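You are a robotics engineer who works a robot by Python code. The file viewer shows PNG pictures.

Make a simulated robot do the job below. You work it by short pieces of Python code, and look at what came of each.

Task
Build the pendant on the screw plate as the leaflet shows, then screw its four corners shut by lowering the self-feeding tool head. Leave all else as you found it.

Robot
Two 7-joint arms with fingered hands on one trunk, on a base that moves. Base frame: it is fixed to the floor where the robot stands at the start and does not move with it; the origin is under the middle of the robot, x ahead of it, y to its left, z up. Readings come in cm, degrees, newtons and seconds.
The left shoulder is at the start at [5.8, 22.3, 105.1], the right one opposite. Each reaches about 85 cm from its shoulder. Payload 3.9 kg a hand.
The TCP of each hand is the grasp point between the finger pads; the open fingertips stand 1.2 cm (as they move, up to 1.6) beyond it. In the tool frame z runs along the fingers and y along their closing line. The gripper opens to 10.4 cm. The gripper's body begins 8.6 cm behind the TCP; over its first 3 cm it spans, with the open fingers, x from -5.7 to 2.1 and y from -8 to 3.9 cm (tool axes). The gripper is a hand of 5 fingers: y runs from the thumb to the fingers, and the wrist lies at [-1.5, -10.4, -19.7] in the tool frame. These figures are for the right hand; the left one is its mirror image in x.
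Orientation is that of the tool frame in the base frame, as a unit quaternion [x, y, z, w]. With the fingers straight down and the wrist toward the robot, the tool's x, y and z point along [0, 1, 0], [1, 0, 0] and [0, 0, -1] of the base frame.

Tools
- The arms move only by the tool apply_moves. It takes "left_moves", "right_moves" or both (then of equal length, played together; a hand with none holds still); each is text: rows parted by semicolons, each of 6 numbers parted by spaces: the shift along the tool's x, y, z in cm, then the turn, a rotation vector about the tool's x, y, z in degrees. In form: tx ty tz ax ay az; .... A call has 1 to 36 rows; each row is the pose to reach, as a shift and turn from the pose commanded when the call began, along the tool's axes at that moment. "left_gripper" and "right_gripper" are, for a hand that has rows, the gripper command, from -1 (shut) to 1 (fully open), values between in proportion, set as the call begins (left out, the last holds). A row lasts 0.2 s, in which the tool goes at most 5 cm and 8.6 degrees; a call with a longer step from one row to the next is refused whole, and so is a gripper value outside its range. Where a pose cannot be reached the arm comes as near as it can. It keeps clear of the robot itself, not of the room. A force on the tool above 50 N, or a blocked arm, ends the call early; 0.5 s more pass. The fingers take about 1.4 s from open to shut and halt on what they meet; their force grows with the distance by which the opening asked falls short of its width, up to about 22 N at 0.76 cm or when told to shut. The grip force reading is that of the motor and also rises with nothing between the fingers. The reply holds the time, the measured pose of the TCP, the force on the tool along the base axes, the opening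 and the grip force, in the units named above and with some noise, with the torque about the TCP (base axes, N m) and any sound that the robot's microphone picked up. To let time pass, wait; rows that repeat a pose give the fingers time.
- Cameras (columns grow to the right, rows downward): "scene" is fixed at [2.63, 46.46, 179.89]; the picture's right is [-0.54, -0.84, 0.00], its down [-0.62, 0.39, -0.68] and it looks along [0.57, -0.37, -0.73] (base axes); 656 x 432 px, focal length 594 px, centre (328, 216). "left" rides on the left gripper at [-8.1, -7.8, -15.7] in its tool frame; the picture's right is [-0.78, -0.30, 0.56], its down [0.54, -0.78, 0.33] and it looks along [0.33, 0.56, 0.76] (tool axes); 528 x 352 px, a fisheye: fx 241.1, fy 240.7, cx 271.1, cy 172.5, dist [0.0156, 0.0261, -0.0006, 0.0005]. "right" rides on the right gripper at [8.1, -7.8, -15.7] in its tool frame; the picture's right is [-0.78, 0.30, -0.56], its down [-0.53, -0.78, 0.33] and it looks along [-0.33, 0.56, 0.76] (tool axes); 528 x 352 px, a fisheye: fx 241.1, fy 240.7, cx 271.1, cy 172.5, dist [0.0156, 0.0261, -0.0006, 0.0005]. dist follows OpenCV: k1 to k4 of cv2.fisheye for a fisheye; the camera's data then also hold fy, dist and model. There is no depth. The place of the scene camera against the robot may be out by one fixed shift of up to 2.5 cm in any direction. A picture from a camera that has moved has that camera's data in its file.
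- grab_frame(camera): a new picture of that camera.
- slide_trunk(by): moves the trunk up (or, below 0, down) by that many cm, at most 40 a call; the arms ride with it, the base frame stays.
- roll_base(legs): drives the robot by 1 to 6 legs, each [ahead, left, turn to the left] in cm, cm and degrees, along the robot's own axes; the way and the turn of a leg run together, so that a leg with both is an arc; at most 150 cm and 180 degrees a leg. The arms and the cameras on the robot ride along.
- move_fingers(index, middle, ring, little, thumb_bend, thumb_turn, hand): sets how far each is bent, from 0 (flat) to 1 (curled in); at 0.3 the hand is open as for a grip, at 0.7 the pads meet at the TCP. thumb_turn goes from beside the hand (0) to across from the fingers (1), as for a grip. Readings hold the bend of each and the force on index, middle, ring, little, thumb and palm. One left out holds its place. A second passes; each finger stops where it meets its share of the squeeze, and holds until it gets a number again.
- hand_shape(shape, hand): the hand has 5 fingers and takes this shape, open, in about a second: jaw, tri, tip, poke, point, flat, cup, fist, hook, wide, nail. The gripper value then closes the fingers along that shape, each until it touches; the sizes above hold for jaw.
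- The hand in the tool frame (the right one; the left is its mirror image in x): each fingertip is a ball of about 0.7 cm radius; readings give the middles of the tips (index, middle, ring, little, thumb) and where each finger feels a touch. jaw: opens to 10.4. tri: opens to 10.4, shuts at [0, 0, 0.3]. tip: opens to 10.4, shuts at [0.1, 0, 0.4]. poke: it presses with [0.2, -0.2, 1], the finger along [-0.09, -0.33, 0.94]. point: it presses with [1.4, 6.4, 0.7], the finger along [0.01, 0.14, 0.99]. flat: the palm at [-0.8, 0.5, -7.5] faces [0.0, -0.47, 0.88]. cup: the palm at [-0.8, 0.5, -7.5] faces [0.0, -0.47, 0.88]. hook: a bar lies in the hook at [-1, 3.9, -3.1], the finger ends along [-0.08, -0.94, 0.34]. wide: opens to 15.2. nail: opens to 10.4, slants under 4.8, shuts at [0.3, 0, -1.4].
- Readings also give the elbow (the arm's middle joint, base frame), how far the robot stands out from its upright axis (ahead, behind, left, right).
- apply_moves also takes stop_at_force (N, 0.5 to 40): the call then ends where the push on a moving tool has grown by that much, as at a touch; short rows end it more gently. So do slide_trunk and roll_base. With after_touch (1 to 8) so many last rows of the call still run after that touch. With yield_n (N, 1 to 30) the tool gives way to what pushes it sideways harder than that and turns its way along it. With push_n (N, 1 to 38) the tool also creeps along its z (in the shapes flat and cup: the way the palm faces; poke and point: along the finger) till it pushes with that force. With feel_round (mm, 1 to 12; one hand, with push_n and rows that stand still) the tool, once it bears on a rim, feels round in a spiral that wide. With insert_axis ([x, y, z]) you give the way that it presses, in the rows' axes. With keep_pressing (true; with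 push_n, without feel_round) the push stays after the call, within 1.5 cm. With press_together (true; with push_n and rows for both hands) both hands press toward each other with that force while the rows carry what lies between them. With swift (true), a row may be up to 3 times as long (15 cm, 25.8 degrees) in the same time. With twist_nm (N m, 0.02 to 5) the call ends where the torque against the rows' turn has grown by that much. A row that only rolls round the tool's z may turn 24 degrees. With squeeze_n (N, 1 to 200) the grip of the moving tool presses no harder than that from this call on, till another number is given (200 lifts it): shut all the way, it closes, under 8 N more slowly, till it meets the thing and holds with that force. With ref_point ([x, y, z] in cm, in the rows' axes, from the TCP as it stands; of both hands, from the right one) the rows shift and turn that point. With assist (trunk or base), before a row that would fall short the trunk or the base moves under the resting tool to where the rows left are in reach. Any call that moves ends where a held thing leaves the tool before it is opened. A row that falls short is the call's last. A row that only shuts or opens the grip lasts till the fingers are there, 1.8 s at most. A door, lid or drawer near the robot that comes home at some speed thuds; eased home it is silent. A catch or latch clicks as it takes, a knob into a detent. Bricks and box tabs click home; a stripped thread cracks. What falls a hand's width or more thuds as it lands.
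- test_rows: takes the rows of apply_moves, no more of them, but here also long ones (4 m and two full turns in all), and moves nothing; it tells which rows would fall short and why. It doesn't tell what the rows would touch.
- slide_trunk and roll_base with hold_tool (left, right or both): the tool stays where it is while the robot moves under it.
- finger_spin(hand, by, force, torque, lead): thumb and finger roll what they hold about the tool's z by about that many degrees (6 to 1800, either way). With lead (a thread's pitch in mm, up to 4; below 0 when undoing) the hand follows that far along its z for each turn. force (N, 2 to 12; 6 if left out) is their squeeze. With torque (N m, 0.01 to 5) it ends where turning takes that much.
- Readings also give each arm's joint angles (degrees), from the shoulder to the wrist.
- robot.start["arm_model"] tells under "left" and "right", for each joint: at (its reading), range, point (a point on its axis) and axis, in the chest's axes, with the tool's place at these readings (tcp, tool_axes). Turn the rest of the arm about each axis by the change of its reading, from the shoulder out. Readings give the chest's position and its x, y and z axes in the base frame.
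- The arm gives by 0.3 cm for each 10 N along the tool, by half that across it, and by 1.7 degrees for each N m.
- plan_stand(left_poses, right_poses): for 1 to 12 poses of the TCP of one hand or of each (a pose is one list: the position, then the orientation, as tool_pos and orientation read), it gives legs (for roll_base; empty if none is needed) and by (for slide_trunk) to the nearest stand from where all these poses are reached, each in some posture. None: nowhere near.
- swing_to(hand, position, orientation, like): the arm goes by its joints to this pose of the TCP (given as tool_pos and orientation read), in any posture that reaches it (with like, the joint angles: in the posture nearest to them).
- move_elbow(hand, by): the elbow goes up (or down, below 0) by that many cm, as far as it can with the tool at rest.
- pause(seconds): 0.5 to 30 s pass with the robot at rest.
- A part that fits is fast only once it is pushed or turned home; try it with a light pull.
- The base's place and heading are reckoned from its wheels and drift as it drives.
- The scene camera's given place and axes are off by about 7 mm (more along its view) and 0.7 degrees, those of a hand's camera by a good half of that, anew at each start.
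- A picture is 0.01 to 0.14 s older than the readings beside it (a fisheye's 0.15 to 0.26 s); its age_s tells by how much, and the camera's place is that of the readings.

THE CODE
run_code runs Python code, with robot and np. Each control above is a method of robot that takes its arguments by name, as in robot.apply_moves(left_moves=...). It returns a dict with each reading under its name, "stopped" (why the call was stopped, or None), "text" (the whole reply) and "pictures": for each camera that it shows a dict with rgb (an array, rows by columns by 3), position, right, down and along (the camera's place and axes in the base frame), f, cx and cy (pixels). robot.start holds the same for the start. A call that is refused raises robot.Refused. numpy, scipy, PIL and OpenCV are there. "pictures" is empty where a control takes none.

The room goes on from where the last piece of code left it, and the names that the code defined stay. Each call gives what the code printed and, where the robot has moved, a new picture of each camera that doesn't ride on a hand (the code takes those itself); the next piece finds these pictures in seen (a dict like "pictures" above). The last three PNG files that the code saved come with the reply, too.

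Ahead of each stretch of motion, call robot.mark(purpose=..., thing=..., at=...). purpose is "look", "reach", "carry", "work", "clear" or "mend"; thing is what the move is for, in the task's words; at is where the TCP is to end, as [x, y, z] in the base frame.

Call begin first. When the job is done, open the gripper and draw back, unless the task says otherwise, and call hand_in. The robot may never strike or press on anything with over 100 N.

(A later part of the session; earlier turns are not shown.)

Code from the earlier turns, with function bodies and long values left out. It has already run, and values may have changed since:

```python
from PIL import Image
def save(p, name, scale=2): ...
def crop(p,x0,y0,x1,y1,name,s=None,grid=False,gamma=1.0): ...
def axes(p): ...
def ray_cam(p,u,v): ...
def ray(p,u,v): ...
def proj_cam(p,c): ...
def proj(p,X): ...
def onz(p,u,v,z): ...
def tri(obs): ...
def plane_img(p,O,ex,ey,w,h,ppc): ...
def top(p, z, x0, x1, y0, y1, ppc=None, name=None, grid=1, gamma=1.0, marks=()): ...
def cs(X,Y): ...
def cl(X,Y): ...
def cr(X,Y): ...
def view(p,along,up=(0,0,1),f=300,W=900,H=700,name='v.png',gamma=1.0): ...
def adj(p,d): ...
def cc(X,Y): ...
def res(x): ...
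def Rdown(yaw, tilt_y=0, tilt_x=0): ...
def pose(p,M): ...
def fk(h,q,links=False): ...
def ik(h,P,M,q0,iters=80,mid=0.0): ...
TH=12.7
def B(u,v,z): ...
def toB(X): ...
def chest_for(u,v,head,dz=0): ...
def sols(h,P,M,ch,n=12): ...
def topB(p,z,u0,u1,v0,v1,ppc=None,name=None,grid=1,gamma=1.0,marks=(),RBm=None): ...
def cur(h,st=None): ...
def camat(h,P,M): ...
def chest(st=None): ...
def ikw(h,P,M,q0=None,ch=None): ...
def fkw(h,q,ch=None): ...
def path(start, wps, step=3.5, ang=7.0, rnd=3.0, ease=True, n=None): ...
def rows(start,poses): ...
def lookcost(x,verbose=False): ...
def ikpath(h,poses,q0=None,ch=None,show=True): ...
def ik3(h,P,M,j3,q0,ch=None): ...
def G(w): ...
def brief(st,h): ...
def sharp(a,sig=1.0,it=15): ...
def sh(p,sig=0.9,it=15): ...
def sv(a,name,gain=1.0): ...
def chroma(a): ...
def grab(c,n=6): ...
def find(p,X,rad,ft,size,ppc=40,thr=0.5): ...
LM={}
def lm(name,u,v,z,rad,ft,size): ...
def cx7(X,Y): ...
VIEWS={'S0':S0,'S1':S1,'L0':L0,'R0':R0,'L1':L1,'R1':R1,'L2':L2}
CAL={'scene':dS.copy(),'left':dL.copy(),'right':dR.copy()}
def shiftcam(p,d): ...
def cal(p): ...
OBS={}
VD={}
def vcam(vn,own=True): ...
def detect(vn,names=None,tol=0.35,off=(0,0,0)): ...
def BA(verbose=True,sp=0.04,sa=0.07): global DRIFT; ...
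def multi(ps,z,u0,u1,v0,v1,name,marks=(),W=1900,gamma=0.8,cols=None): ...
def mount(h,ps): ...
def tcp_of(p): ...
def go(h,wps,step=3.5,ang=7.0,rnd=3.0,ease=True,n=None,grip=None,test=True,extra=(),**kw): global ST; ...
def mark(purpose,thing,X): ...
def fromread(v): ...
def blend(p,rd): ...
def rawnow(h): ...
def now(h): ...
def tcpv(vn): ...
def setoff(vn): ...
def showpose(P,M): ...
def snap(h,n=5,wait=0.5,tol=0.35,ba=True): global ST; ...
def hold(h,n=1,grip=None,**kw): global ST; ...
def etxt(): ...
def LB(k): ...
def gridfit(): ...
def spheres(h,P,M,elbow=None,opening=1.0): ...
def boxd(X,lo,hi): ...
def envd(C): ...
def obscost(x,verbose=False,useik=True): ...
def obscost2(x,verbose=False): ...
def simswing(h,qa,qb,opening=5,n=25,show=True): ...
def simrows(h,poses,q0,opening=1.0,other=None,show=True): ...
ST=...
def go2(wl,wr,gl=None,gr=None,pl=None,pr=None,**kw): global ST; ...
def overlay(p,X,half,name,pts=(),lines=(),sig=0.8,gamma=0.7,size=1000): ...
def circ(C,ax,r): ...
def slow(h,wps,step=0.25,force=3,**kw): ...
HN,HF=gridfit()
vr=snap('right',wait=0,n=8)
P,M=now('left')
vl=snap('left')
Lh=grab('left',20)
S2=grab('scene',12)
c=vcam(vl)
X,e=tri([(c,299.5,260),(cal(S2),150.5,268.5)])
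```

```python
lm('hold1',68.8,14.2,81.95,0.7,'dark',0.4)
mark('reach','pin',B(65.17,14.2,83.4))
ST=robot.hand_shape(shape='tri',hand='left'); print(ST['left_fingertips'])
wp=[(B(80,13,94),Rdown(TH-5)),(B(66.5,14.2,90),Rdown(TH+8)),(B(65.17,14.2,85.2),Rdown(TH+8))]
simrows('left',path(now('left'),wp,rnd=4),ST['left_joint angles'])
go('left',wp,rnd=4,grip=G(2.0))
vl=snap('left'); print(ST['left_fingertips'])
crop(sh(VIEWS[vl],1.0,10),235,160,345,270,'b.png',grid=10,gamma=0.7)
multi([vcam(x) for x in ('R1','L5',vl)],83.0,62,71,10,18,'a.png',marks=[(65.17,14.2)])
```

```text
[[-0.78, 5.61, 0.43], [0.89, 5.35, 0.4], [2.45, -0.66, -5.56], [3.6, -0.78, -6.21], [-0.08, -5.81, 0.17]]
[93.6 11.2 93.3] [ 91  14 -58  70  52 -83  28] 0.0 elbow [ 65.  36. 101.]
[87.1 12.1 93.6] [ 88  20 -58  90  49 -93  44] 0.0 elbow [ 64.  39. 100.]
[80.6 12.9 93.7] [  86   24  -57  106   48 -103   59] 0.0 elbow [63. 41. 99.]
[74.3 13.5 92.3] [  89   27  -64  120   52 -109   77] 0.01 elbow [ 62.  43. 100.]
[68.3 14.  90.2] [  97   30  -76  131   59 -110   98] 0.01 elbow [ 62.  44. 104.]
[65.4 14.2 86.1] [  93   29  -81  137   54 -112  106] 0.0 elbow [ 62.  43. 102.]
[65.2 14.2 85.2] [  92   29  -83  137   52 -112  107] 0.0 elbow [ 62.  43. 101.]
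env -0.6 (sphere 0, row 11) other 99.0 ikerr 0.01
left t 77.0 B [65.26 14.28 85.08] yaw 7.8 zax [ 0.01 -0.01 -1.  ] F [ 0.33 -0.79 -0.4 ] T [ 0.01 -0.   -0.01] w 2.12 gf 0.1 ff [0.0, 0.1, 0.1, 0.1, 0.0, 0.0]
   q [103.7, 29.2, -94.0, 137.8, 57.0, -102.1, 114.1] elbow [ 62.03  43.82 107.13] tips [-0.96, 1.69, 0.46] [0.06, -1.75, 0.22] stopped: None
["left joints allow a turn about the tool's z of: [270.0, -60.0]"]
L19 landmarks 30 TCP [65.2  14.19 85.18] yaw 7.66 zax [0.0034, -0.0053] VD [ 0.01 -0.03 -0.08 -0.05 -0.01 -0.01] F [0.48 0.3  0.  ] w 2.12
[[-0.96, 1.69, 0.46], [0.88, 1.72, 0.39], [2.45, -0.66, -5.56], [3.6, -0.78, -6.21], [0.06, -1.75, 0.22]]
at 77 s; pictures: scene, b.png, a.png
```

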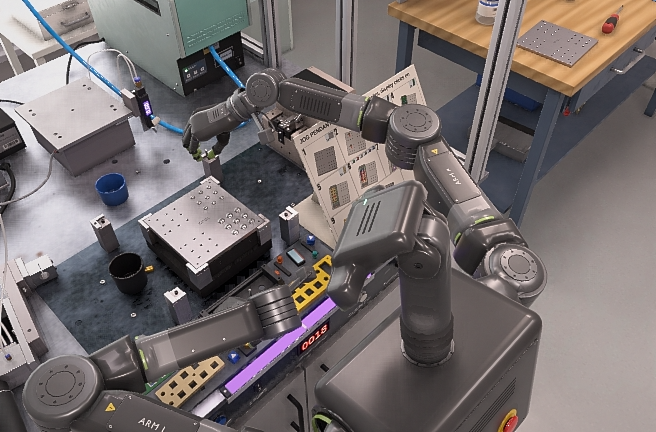

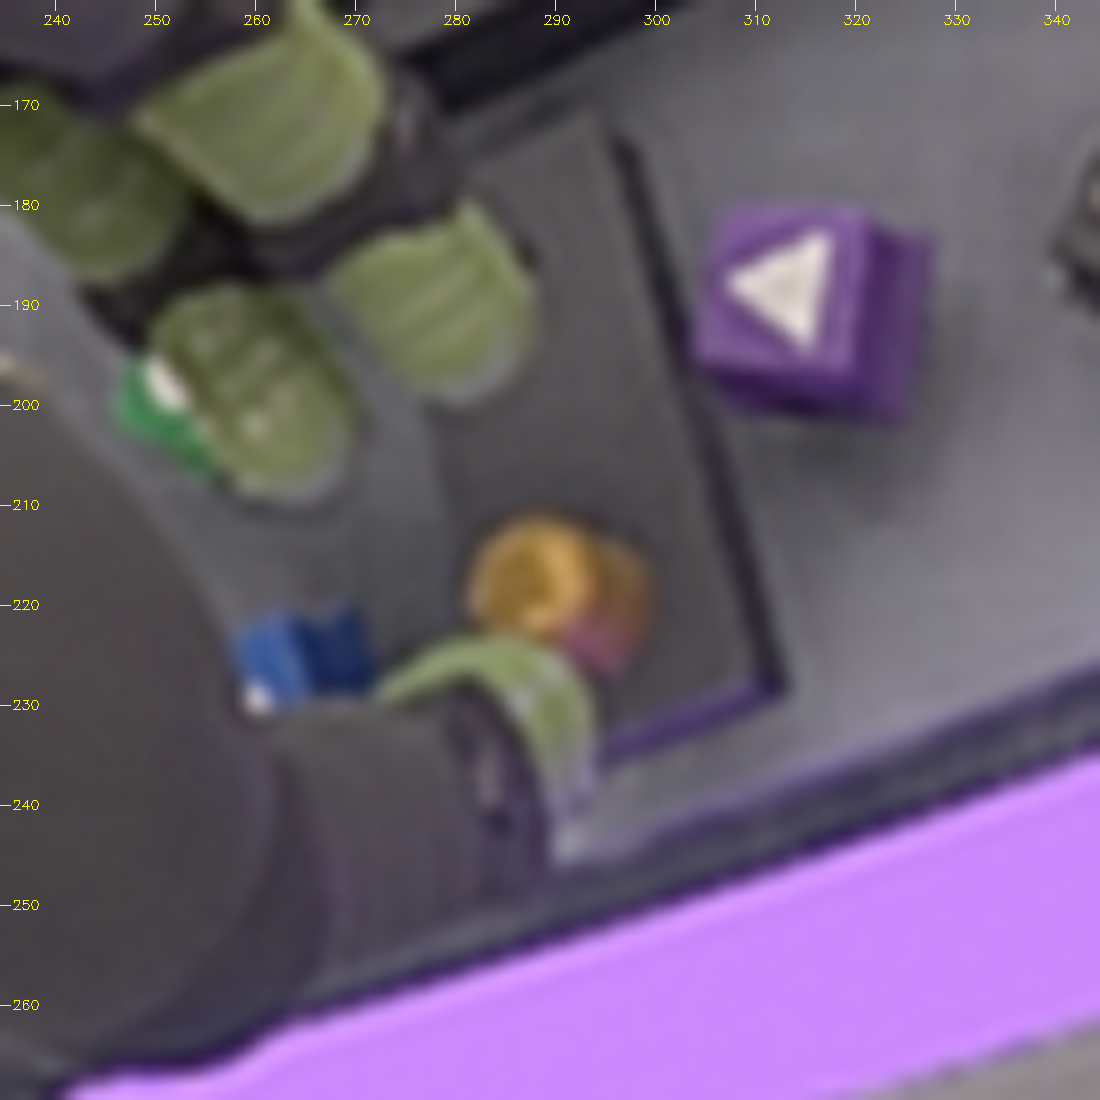

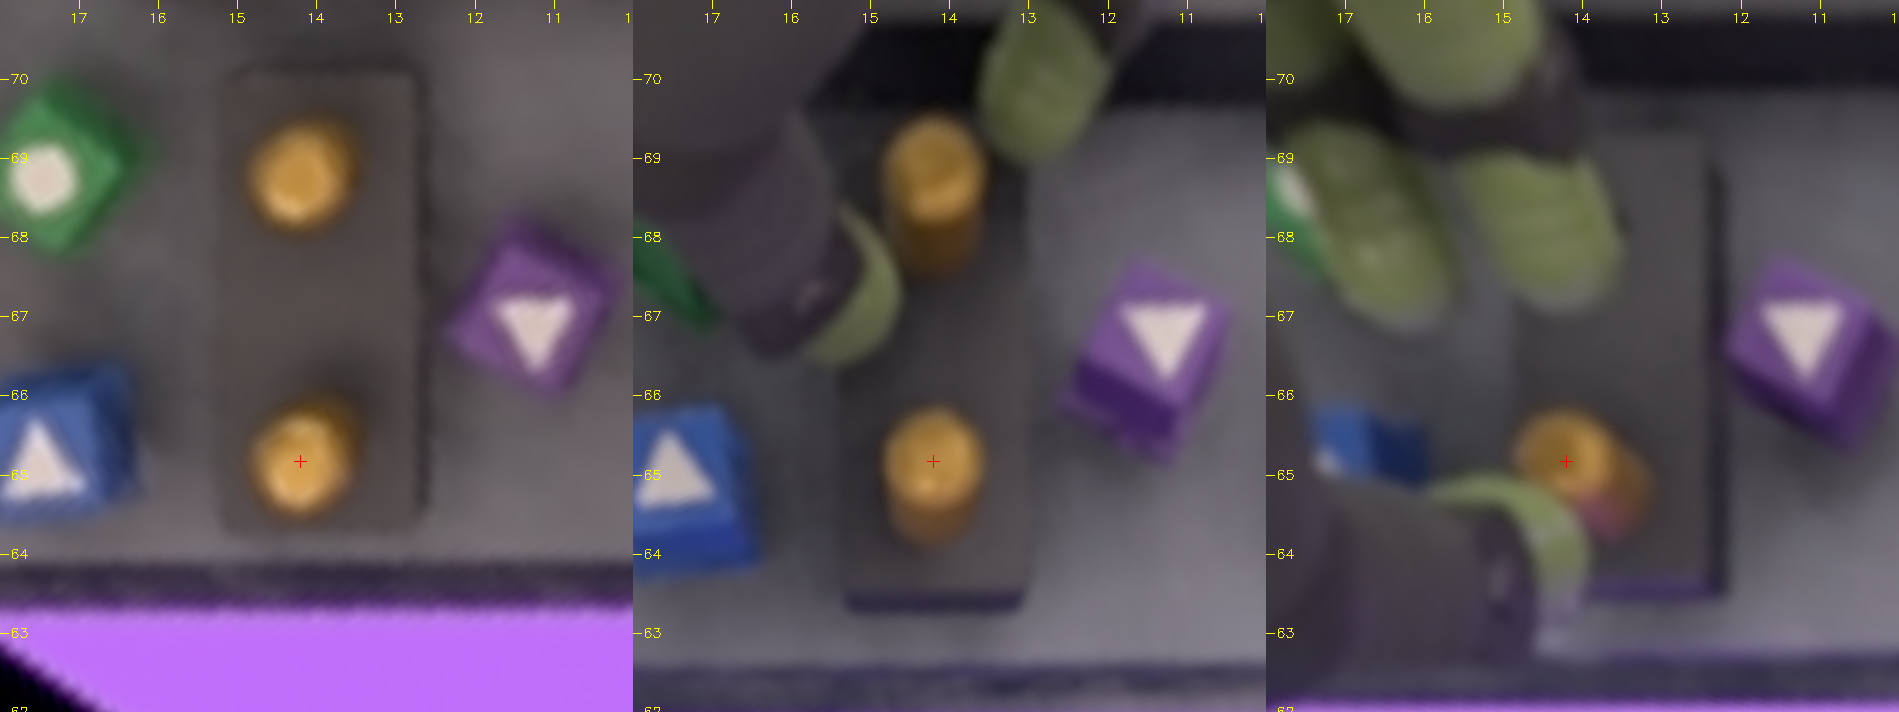

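```python
Mt=Rdown(TH+8); T=B(65.17,14.2,83.0)-Mt@[-0.03,0.18,0]
mark('reach','pin',T)
slow('left',[(T+[0,0,1.2],Mt),(T,Mt)],step=0.45,force=3)
print(ST.get('left_touch')); P,M=now('left'); print(showpose(P,M))
```

```text
left t 79.3 B [65.11 14.21 83.29] yaw 8.2 zax [-0.  0. -1.] F [ 0.89 -0.61  1.3 ] T [ 0.01 -0.01  0.  ] w 2.12 gf 0.1 ff [0.7, 0.0, 0.0, 0.0, 0.0, 0.0]
   q [101.4, 28.5, -96.2, 137.4, 54.0, -102.2, 115.2] elbow [ 62.47  43.13 105.99] tips [-0.96, 1.69, 0.46] [0.06, -1.75, 0.22] stopped: stopped in row 5 (left hand): the force on the tool changed by as much as was asked; the commanded pose now lies on the row's line, as far along as the tool got
["left joints allow a turn about the tool's z of: [270.0, -60.0]", "stopped in row 5 (left hand): the force on the tool changed by as much as was asked; the commanded pose now lies on the row's line, as far along as the tool got"]
[[-0.85, 1.87, 1.18], None, None, None, None]
[65.08 14.22 83.42] yaw 8.18 zax [-0.0021, 0.003]
at 79 s; pictures: scene
```

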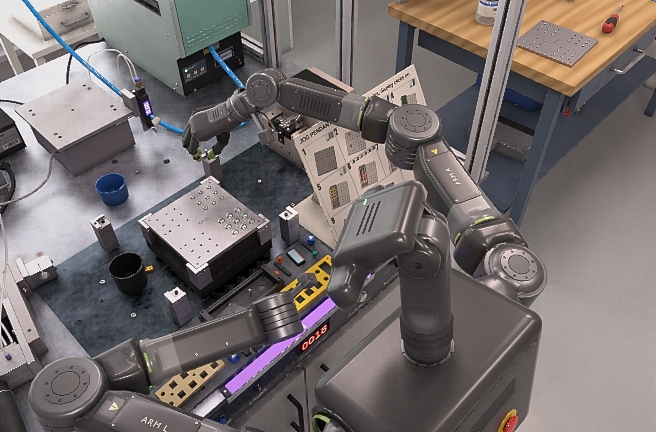

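```python
Mt=Rdown(TH+8,0,-4); T=B(65.17,14.2,0)-Mt@[-0.03,0.15,0.35]; T[2]=83.37
mark('work','pin',T)
go('left',[(T,Mt)],ang=2.5,ease=False)
vb=snap('left')
hold('left',2,grip=-1,squeeze_n=9)
vl=snap('left'); print(ST.get('left_touch'),ST['left_fingertips'])
Image.fromarray(np.hstack([overlay(vcam(v),B(65.17,14.2,82.6),22,None,pts=[B(65.17,14.2,83.0)],size=900) for v in (vb,vl)])).save('a.png')
```

```text
left t 80.1 B [64.9  14.27 83.28] yaw 8.0 zax [ 0.07  0.01 -1.  ] F [-0.26 -0.25  0.  ] T [-0.01  0.01 -0.01] w 2.12 gf 0.1 ff [0.0, 0.0, 0.0, 0.0, 0.0, 0.0]
   q [104.4, 26.5, -101.3, 139.5, 50.7, -102.4, 120.4] elbow [ 62.64  42.53 107.24] tips [-0.96, 1.69, 0.46] [0.06, -1.75, 0.22] stopped: None
["left joints allow a turn about the tool's z of: [280.0, -50.0]"]
L20 landmarks 26 TCP [64.89 14.16 83.25] yaw 8.07 zax [0.0666, 0.0073] VD [ 0.08 -0.03 -0.01 -0.04 -0.02 -0.01] F [ 0.54 -0.33 -0.2 ] w 2.12
left t 82.2 B [64.95 14.28 83.33] yaw 8.2 zax [ 0.07  0.01 -1.  ] F [1.16 0.15 1.2 ] T [ 0.03 -0.05  0.02] w 0.48 gf 6.3 ff [5.3, 3.2, 0.0, 0.0, 4.5, 0.0]
   q [104.4, 26.5, -101.2, 139.5, 50.8, -102.5, 120.3] elbow [ 62.64  42.53 107.24] tips [-0.93, 0.61, 0.39] [-0.05, -1.1, 0.2] stopped: None
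L21 landmarks 26 TCP [64.91 14.19 83.29] yaw 8.11 zax [0.0667, 0.0075] VD [ 0.05 -0.03 -0.01 -0.    0.01 -0.  ] F [ 1.54 -0.45  1.1 ] w 0.53
[[-0.53, 0.45, 0.66], [0.52, 0.43, 0.24], None, None, [-0.02, -0.5, 0.21]] [[-0.93, 0.61, 0.39], [0.91, 0.83, 0.42], [2.38, -0.63, -6.41], [3.59, -0.72, -6.91], [-0.05, -1.1, 0.2]]
at 83 s; pictures: scene, a.png
```

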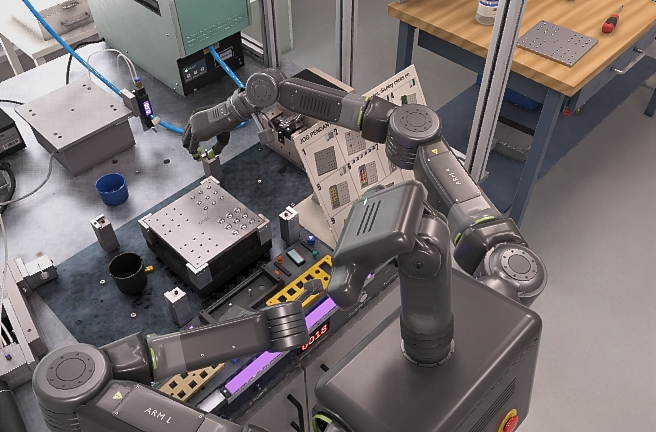

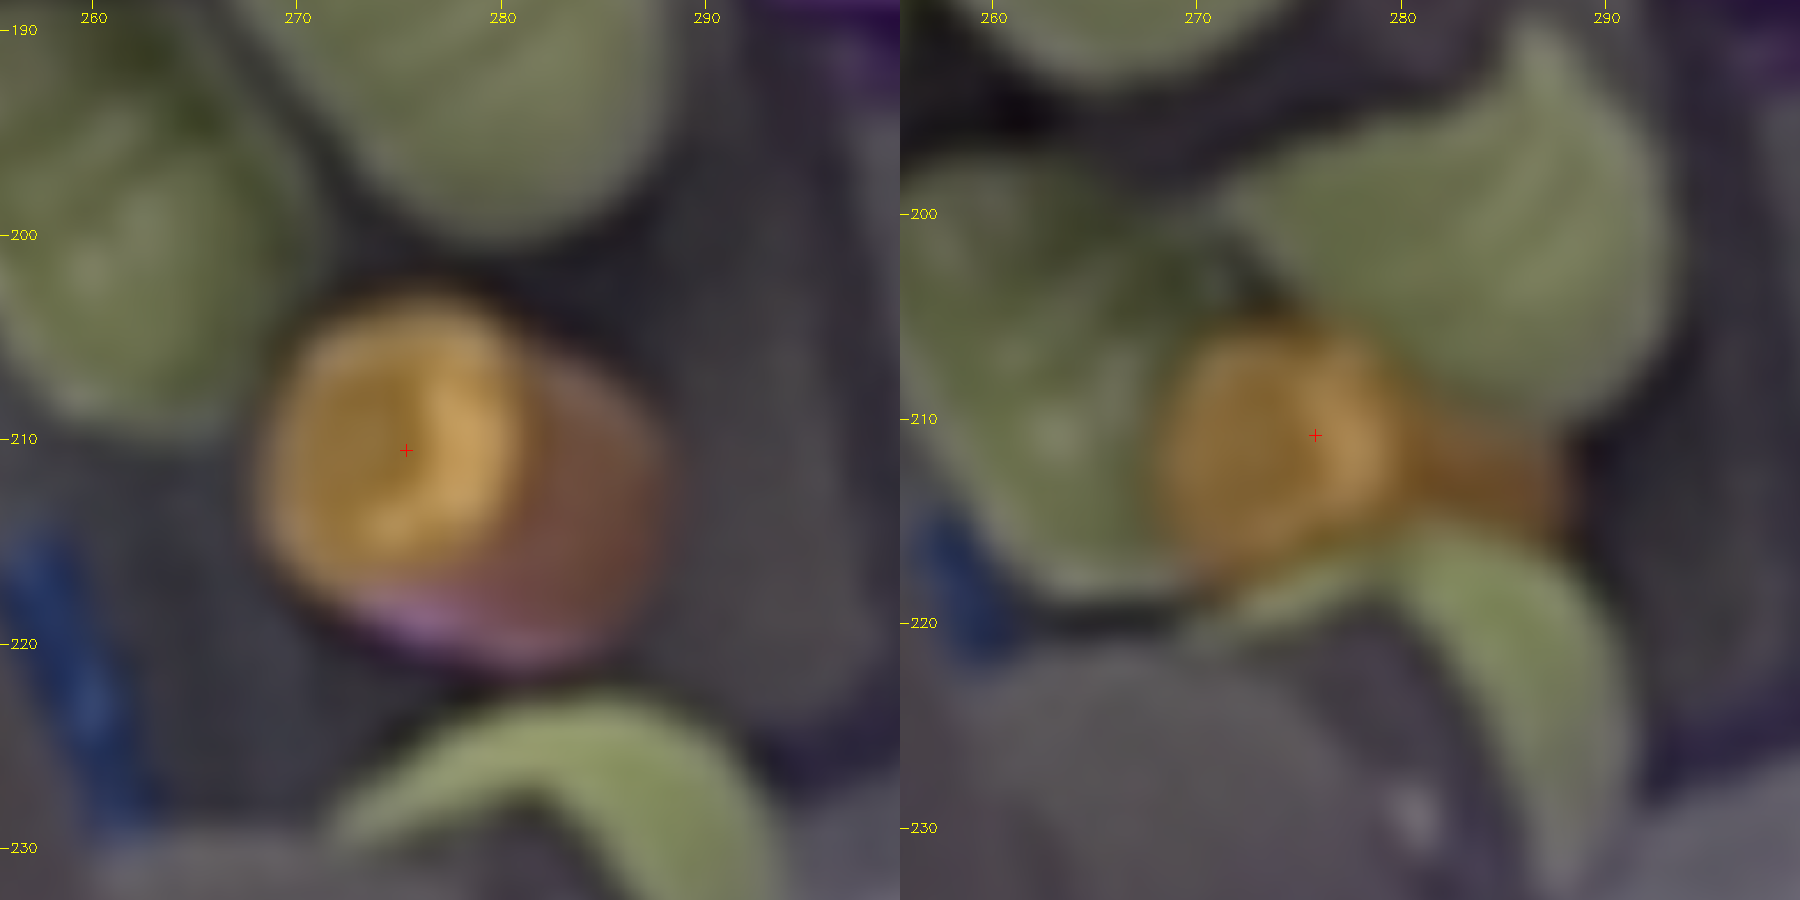

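```python
P,M=now('left'); tip=M.T@(B(65.17,14.2,81.1)-P); print(tip)
Mt=Rdown(TH-25,0,-4); T=B(HF[0],HF[1],88.77+0.45)-Mt@tip
mark('carry','pin',T-[0,0,1.2])
go('left',[(P+[0,0,2.2],M)],step=0.7,ease=False)
if ST['left_grasp_force']>4:
    go('left',[(B(70,13,92.5),Rdown(TH+2,0,-4)),(B(90,8.5,94),Rdown(TH-20,0,-4)),(T+[0,0,1],Mt),(T,Mt)],rnd=3)
    vl=snap('left'); vr=snap('right',wait=0,n=10); cl_,cr_=vcam(vl),vcam(vr); HN,HF=gridfit(); P,M=tcpv(vl)
    print(ST.get('left_touch'))
    Image.fromarray(np.hstack([overlay(c,B(*HF)+[0,0,1.2],18,None,pts=[B(HF[0],HF[1],88.77),P+M@tip],size=900) for c in (cl_,cr_)])).save('a.png')
```

```text
[-0.03  0.11  2.2 ]
left t 84.0 B [64.89 14.15 85.47] yaw 8.2 zax [ 0.07  0.01 -1.  ] F [-0.53 -0.09  0.  ] T [ 0.01 -0.    0.03] w 0.52 gf 7.2 ff [3.8, 3.7, 0.0, 0.1, 4.9, 0.1]
   q [110.5, 26.5, -101.0, 139.9, 56.6, -100.3, 121.2] elbow [ 62.36  42.06 110.4 ] tips [-0.93, 0.61, 0.39] [0.04, -1.06, 0.22] stopped: None
["left joints allow a turn about the tool's z of: [280.0, -50.0]"]
left t 87.1 B [96.2   8.1  91.38] yaw -25.0 zax [ 0.06 -0.03 -1.  ] F [ 0.14  0.17 -0.2 ] T [-0.01 -0.01  0.  ] w 0.3 gf 5.9 ff [4.5, 5.3, 0.0, 0.0, 4.8, 0.1]
   q [105.9, 15.1, -91.3, 63.9, 76.3, -55.8, 29.6] elbow [ 64.53  35.78 108.95] tips [-0.88, 0.63, 0.52] [0.04, -1.16, 0.17] stopped: None
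["left joints allow a turn about the tool's z of: [50.0, -80.0]"]
L22 landmarks 18 TCP [96.15  7.97 91.32] yaw -25.11 zax [0.0633, -0.0318] VD [ 0.07  0.02  0.02 -0.   -0.01  0.01] F [ 1.05 -0.34 -0.6 ] w 0.3
R23 landmarks 21 TCP [100.69  -5.57  96.15] yaw 63.45 zax [0.3387, 0.0619] VD [ 0.01  0.01  0.01  0.01 -0.01  0.01] F [ 0.04 -0.73  0.5 ] w 1.15
grid [[86.26692359241939, 7.756884845592754, 88.75237919816483], [96.2716520940754, 7.7811669140425685, 88.7422154417661], [2.3014453914712125, 0.0036723841429687084, 0.0011835375538117297], [0.002366794727529768, -2.186178234320245, 0.00247005143998021]] [0.01 0.01 0.01]
[[-0.39, 0.45, 0.43], [0.46, 0.46, 0.44], None, None, [0.13, -0.53, 0.36]]
at 88 s; pictures: scene, a.png
```

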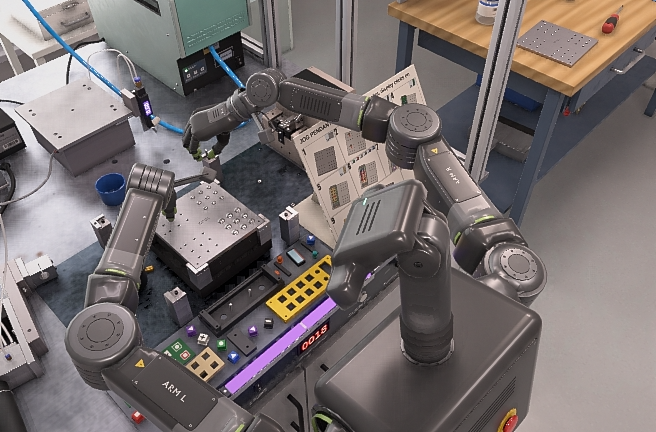

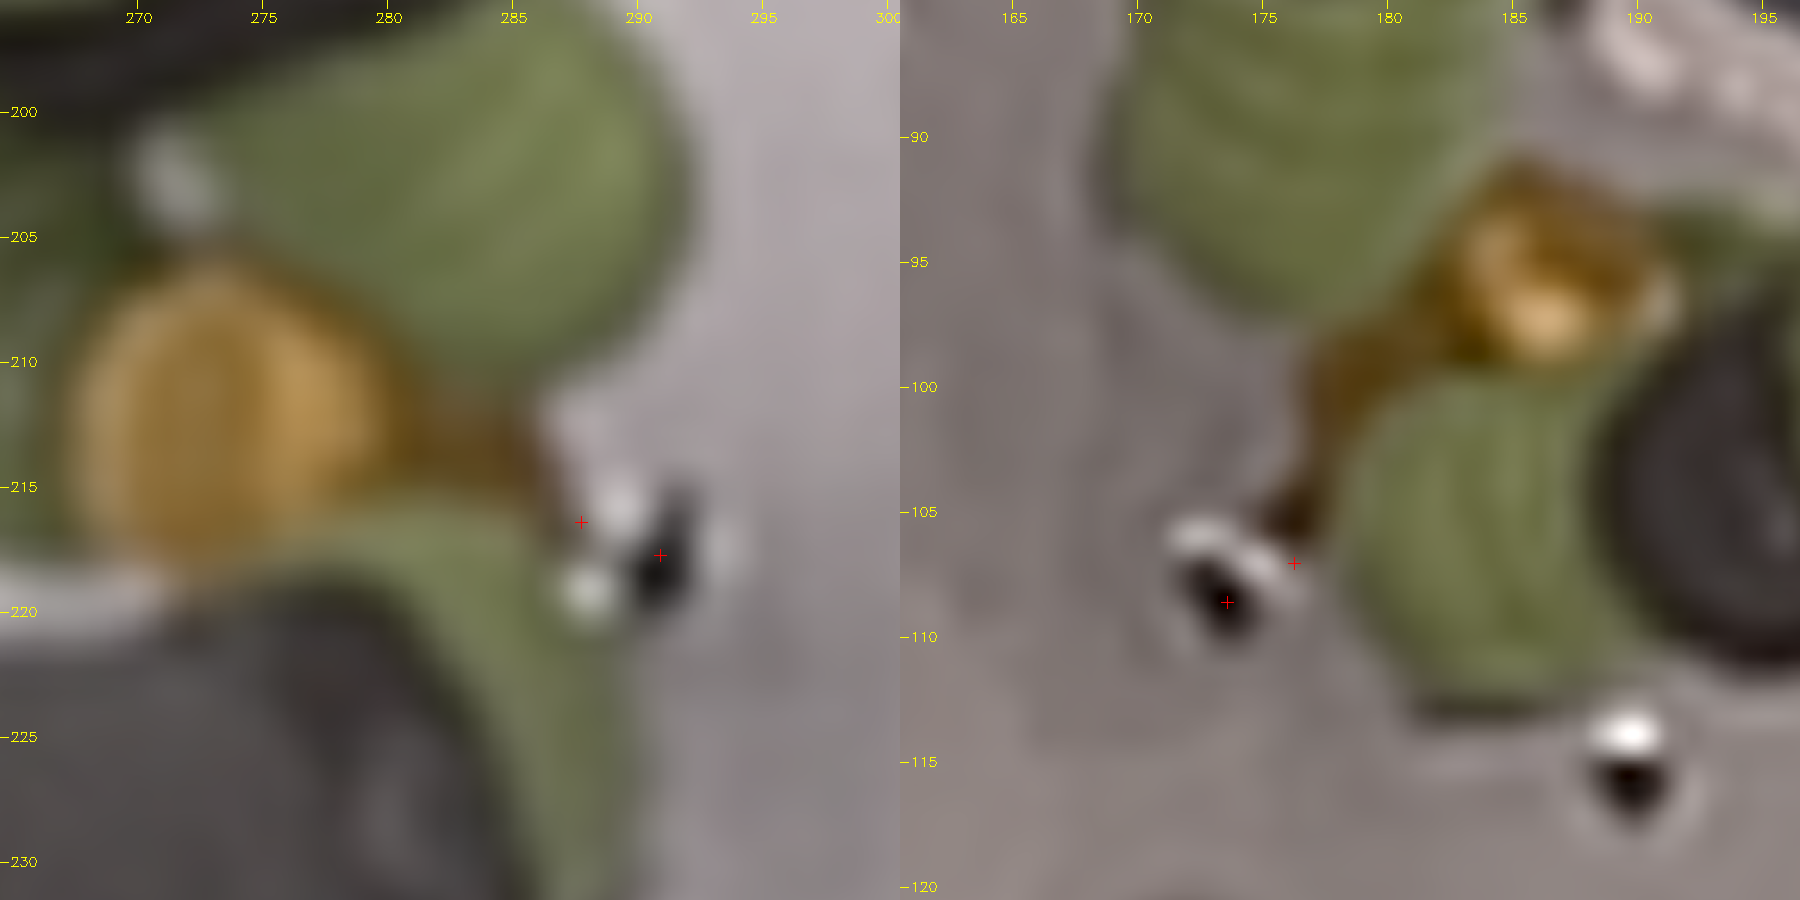

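```python
def onsphere(p,u,v,C,L):
    d=ray(p,u,v); o=p['position']-C; b=o@d; disc=b*b-(o@o-L*L)
    s=np.sqrt(max(disc,0)); X=[p['position']+d*(-b+k*s) for k in (1,-1)]
    return min(X,key=lambda x:x[2])
top_,e=tri([(cl_,273.5,212.4),(cr_,187.0,95.3)]); print('top',toB(top_),e,(top_-P)@M)
for L in (1.95,2.05,2.15):
    t_=onsphere(cr_,175.9,105.6,top_,L); print(L,toB(t_),(t_-P)@M,proj(cl_,t_))
print([LB(k)[2] for k in ('e0','e1','cFR','cNL','cNR')],CAL)
c1,c2=vcam('L10'),vcam('R11'); t0,e=tri([(c1,274.3,214.6),(c2,182.7,94.8)]); print(toB(t0),[toB(onz(c2,171.4,104.2,z)) for z in (88.8,88.85)])
```

```text
top [96.29  8.01 91.23] [array([0., 0.]), array([ 0., -0.])] [0.1  0.1  0.09]
1.95 [96.22  7.84 89.29] [-0.08 -0.03  2.03] [287.79 217.16]
2.05 [96.29  7.95 89.18] [ 0.04 -0.02  2.14] [287.25 217.94]
2.15 [96.35  8.04 89.08] [ 0.15 -0.01  2.24] [286.75 218.65]
[np.float64(88.79705719551433), np.float64(88.79139679731252), np.float64(88.80819449296048), np.float64(88.80328287781136), np.float64(88.8087254955605)] {'scene': array([ 0.55, -0.53, -0.69, -0.21,  0.35, -0.35]), 'left': array([-0.23,  0.19, -0.08,  0.27, -0.37,  0.16]), 'right': array([ 0.04, -0.26, -0.24,  0.2 ,  0.06, -0.18])}
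[95.92  8.1  90.93] [array([95.91,  8.22, 88.8 ]), array([95.88,  8.18, 88.85])]
at 88 s; pictures: none, as the robot has not moved
```

```python
t_=onsphere(cr_,175.9,105.6,top_,2.08); tip=(t_-P)@M; ptop=(top_-P)@M
P,M=now('left'); d=B(HF[0]-0.01,HF[1],0)-t_; d[2]=0; print(toB(d))
slow('left',[(P+d-[0,0,0.1],M),(P+d-[0,0,1.1],M)],step=0.12,force=2.5)
vl=snap('left'); vr=snap('right',wait=0,n=10); cl_,cr_=vcam(vl),vcam(vr); HN,HF=gridfit(); P,M=tcpv(vl)
print(ST.get('left_touch'),'tip',toB(P+M@tip))
Image.fromarray(np.hstack([overlay(c,B(*HF)+[0,0,0.8],18,None,pts=[B(HF[0],HF[1],88.8),P+M@ptop],size=900) for c in (cl_,cr_)])).save('a.png')
```

```text
[-0.05 -0.19  0.  ]
left t 90.2 B [96.11  7.7  90.28] yaw -25.1 zax [ 0.07 -0.03 -1.  ] F [-0.35  0.28 -0.2 ] T [0.   0.05 0.02] w 0.3 gf 6.1 ff [4.5, 5.0, 0.0, 0.1, 5.9, 0.0]
   q [104.9, 14.9, -91.6, 64.1, 75.2, -55.1, 30.4] elbow [ 64.49  35.79 108.15] tips [-0.78, 0.65, 0.52] [-0.01, -1.14, 0.31] stopped: None
["left joints allow a turn about the tool's z of: [50.0, -80.0]"]
L24 landmarks 16 TCP [96.1   7.71 90.29] yaw -25.14 zax [0.0632, -0.0317] VD [ 0.    0.05 -0.01  0.03  0.02  0.03] F [-0.76  0.27  0.8 ] w 0.3
R25 landmarks 20 TCP [100.67  -5.57  96.17] yaw 63.44 zax [0.339, 0.0612] VD [ 0.01 -0.   -0.01  0.01 -0.   -0.01] F [-0.31 -0.03 -0.1 ] w 1.15
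grid [[86.26576903936474, 7.751948789684266, 88.7666421023737], [96.27195951385644, 7.775048991876264, 88.7565900373742], [2.301866240868677, 0.003193586245602649, 0.0010318143474377444], [0.002342321689694228, -2.1862480935860087, 0.0016606902897432004]] [0.01 0.01 0.01]
[[-0.4, 0.31, 0.35], [0.57, 0.54, 0.34], None, None, [0.0, -0.59, 0.4]] tip [96.25  7.71 88.13]
at 91 s; pictures: scene, a.png
```

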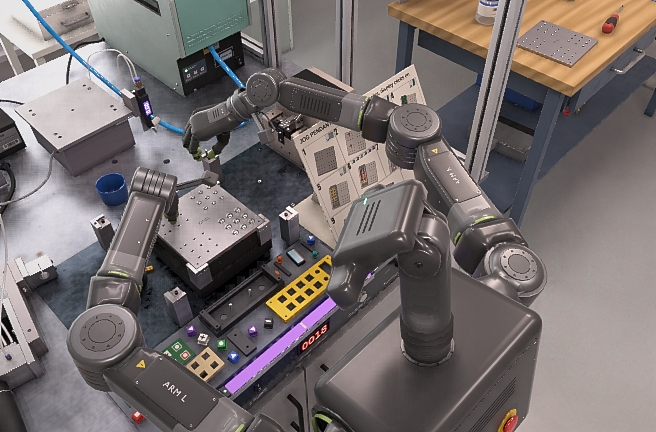

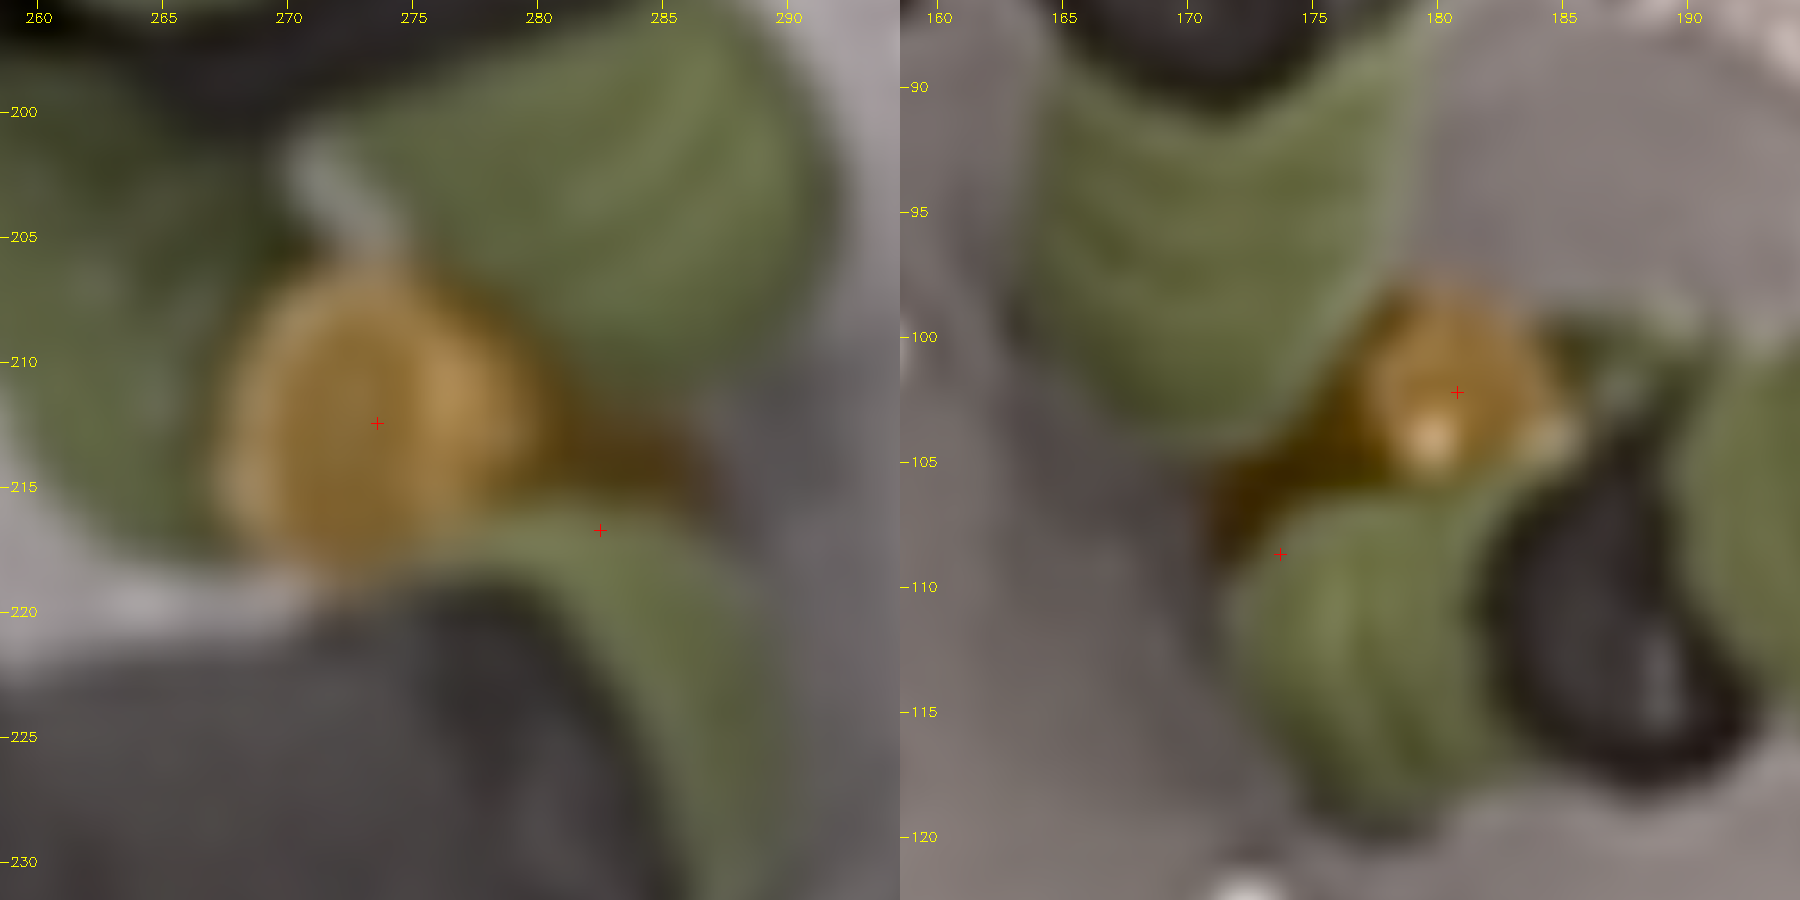

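```python
P,M=now('left')
slow('left',[(P-[0,0,0.3],M)],step=0.1,force=2.5)
P,M=now('left'); print(showpose(P,M),ST.get('left_touch'))
mark('clear','pin',P+[0,0,4])
go('left',[(P+[0,0,0.1],M)],ease=False,n=3,grip=G(2.6))
go('left',[(P+[0,0,3],M),(B(95,14.5,94.5),Rdown(TH-25))])
vl=snap('left'); vr=snap('right',wait=0,n=10); cl_,cr_=vcam(vl),vcam(vr); HN,HF=gridfit()
ln=[circ(B(HF[0],HF[1],z),[0,0,1],0.57) for z in (88.81,89.9)]
Image.fromarray(np.hstack([overlay(c,B(*HF)+[0,0,0.6],18,None,lines=ln,size=900) for c in (cl_,cr_)])).save('a.png')
multi([sh(cl_,0.9,20)],81.0,89,101,12,25,'b.png',gamma=0.6)
crop(VIEWS[vl],0,0,528,352,'c.png',grid=20)
```

```text
left t 91.9 B [96.1   7.72 90.23] yaw -25.1 zax [ 0.06 -0.03 -1.  ] F [0.59 1.71 0.7 ] T [ 0.02 -0.04  0.02] w 0.38 gf 9.1 ff [3.6, 7.2, 0.0, 0.0, 8.1, 0.0]
   q [104.9, 14.9, -91.5, 64.2, 75.1, -55.2, 30.5] elbow [ 64.44  35.72 108.14] tips [-0.95, 0.48, 0.39] [0.08, -1.03, 0.17] stopped: stopped in row 3 (left hand): the force on the tool changed by as much as was asked; the commanded pose now lies on the row's line, as far along as the tool got
["left joints allow a turn about the tool's z of: [50.0, -80.0]", "stopped in row 3 (left hand): the force on the tool changed by as much as was asked; the commanded pose now lies on the row's line, as far along as the tool got"]
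[96.08  7.73 90.25] yaw -25.09 zax [0.063, -0.031] [[-0.51, 0.33, 0.37], [0.51, 0.47, 0.39], None, None, [0.02, -0.55, 0.27]]
left t 93.8 B [96.13  7.69 90.37] yaw -25.1 zax [ 0.06 -0.03 -1.  ] F [-1.02  0.02  2.2 ] T [ 0.    0.06 -0.01] w 2.97 gf 0.1 ff [0.0, 0.0, 0.0, 0.0, 2.5, 0.0]
   q [105.0, 14.9, -91.3, 64.1, 75.4, -55.4, 30.3] elbow [ 64.49  35.87 108.23] tips [-0.8, 1.97, 0.38] [-0.09, -2.73, 0.48] stopped: None
["left joints allow a turn about the tool's z of: [50.0, -80.0]"]
left t 95.3 B [94.96 14.45 94.41] yaw -24.9 zax [ 0. -0. -1.] F [0.31 0.44 0.2 ] T [-0.03  0.04  0.01] w 2.71 gf 0.0 ff [0.0, 0.0, 0.0, 0.0, 0.0, 0.0]
   q [108.0, 22.3, -87.4, 66.7, 81.4, -63.7, 22.4] elbow [ 63.28  40.13 109.84] tips [-0.8, 1.97, 0.38] [-0.04, -2.13, 0.32] stopped: None
["left joints allow a turn about the tool's z of: [50.0, -90.0]"]
L26 landmarks 24 TCP [94.93 14.43 94.45] yaw -24.97 zax [-0.0008, 0.0014] VD [ 0.02 -0.05  0.   -0.02 -0.01  0.01] F [ 0.68 -0.15  0.9 ] w 2.71
R27 landmarks 23 TCP [100.69  -5.52  96.16] yaw 63.46 zax [0.3387, 0.061] VD [-0.01 -0.02 -0.01  0.01  0.02 -0.  ] F [ 0.2  -0.04 -0.6 ] w 1.15
grid [[86.26875329788338, 7.757844272378303, 88.76414537845342], [96.27771445902312, 7.784550147057296, 88.75003997634812], [2.3020570126107502, 0.0039858362928255325, 0.0002773663355363954], [0.002340519301152561, -2.1880039645725966, 0.0037801287645668905]] [0.01 0.01 0.01]
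at 96 s; pictures: scene, a.png, b.png, c.png
```

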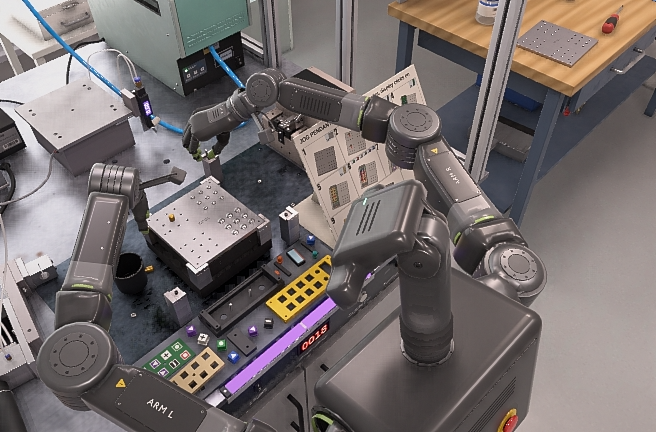

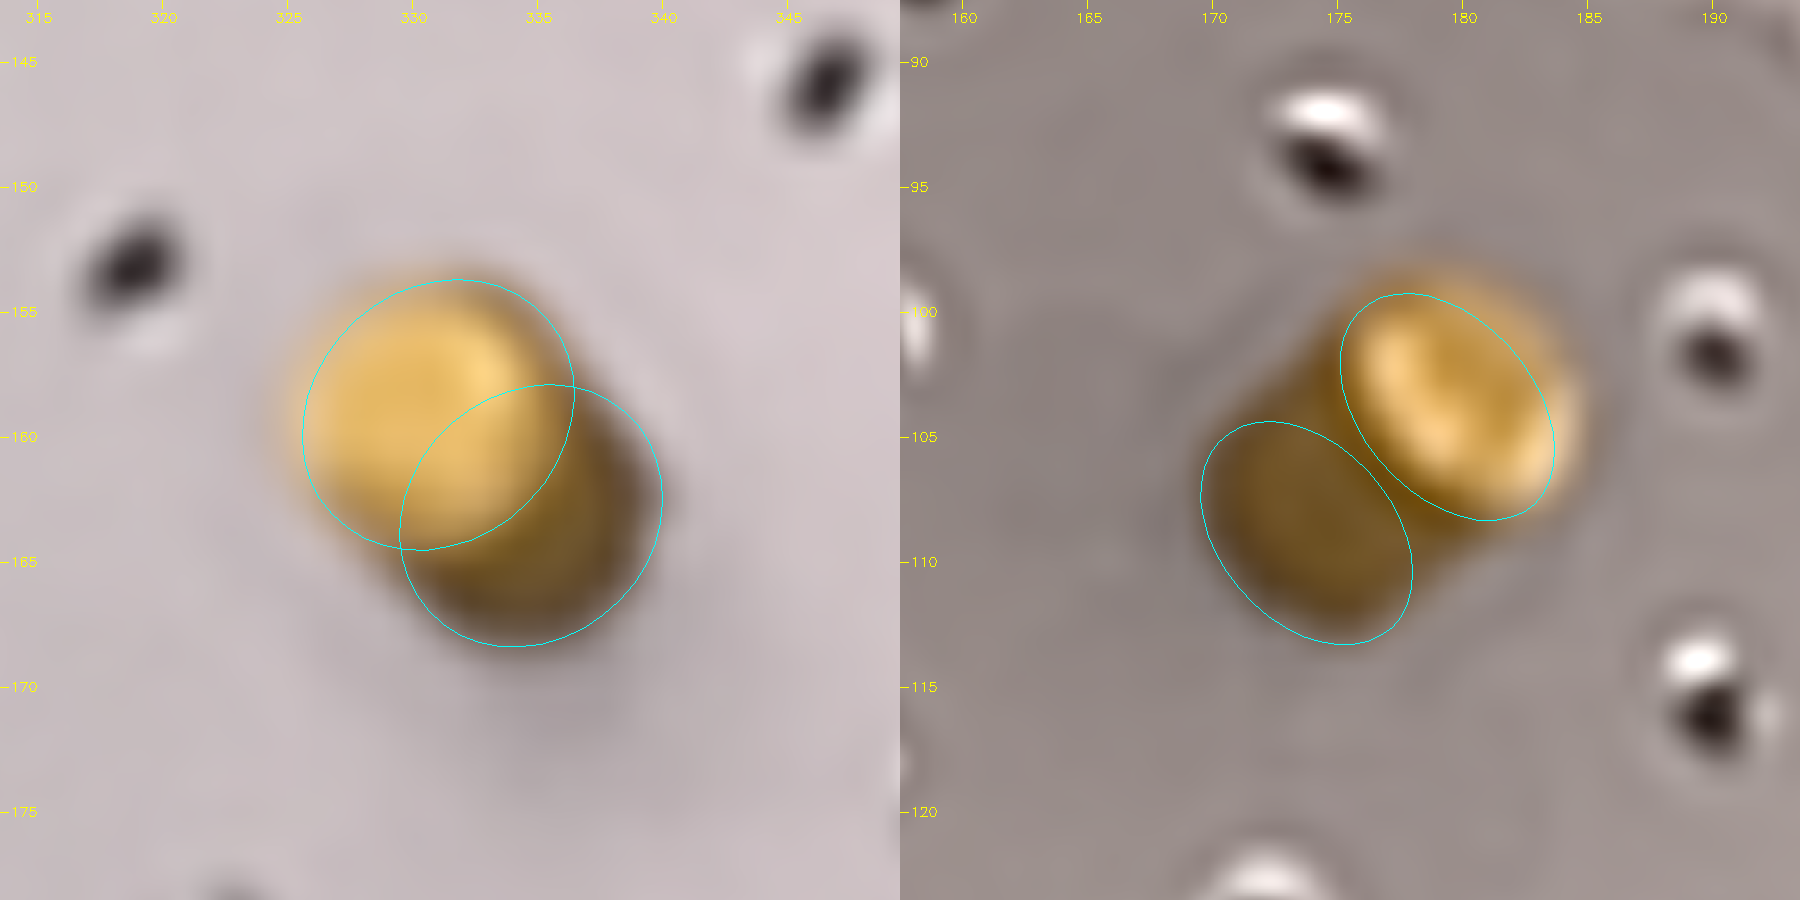

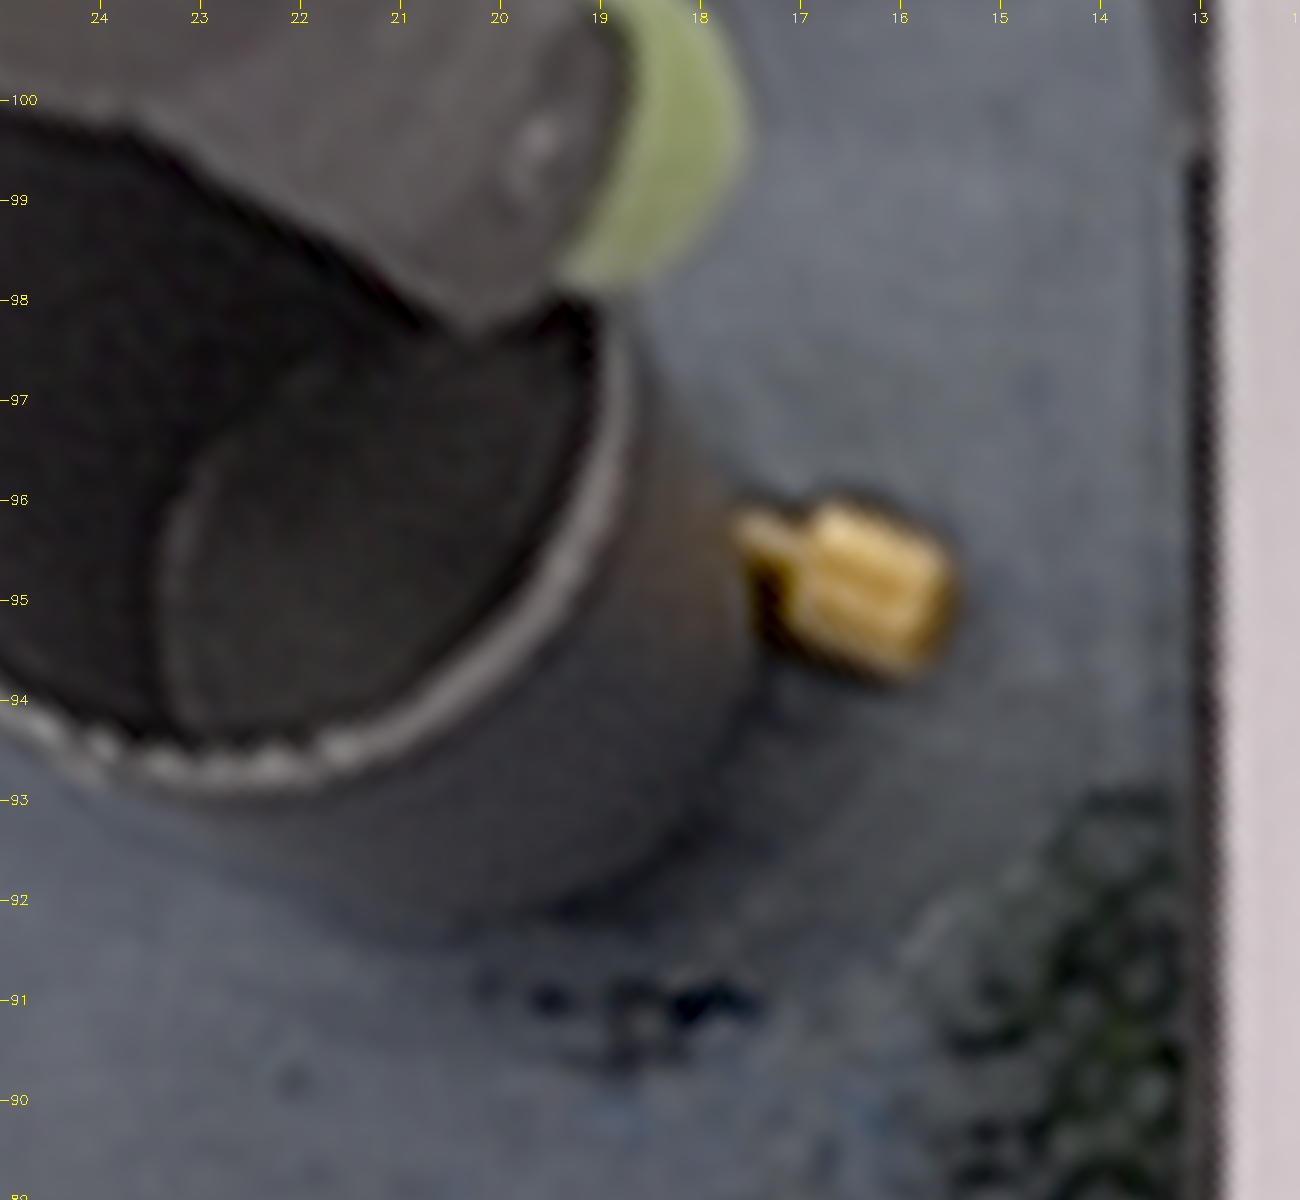

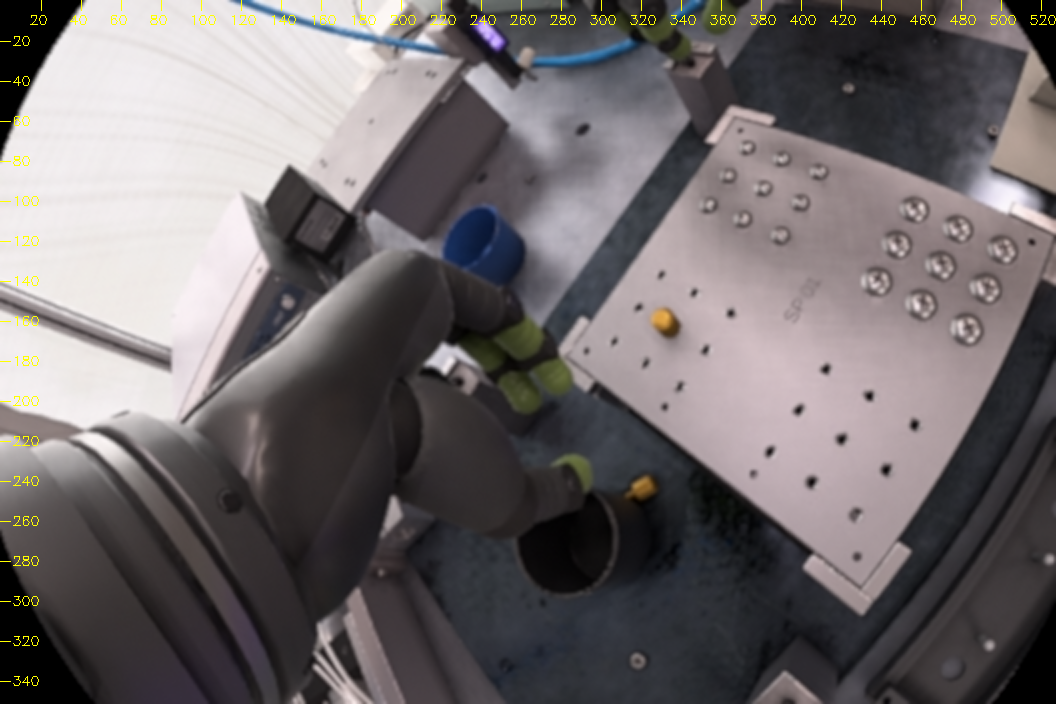

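```python
LM['h41']['gone']=True
S3=grab('scene',10); VIEWS['S3']=S3; detect('S3')
multi([vcam(v) for v in ('S0','R1','L18','L26','L1','R27')],85.8,89,100,11,26,'a.png',cols=3,gamma=0.6)
multi([vcam(v) for v in ('S3','L18','L26')],81.02,92,98,13,19,'b.png',gamma=0.7,marks=[(95.1,16.35)])
```

```text
at 96 s; pictures: a.png, b.png
```

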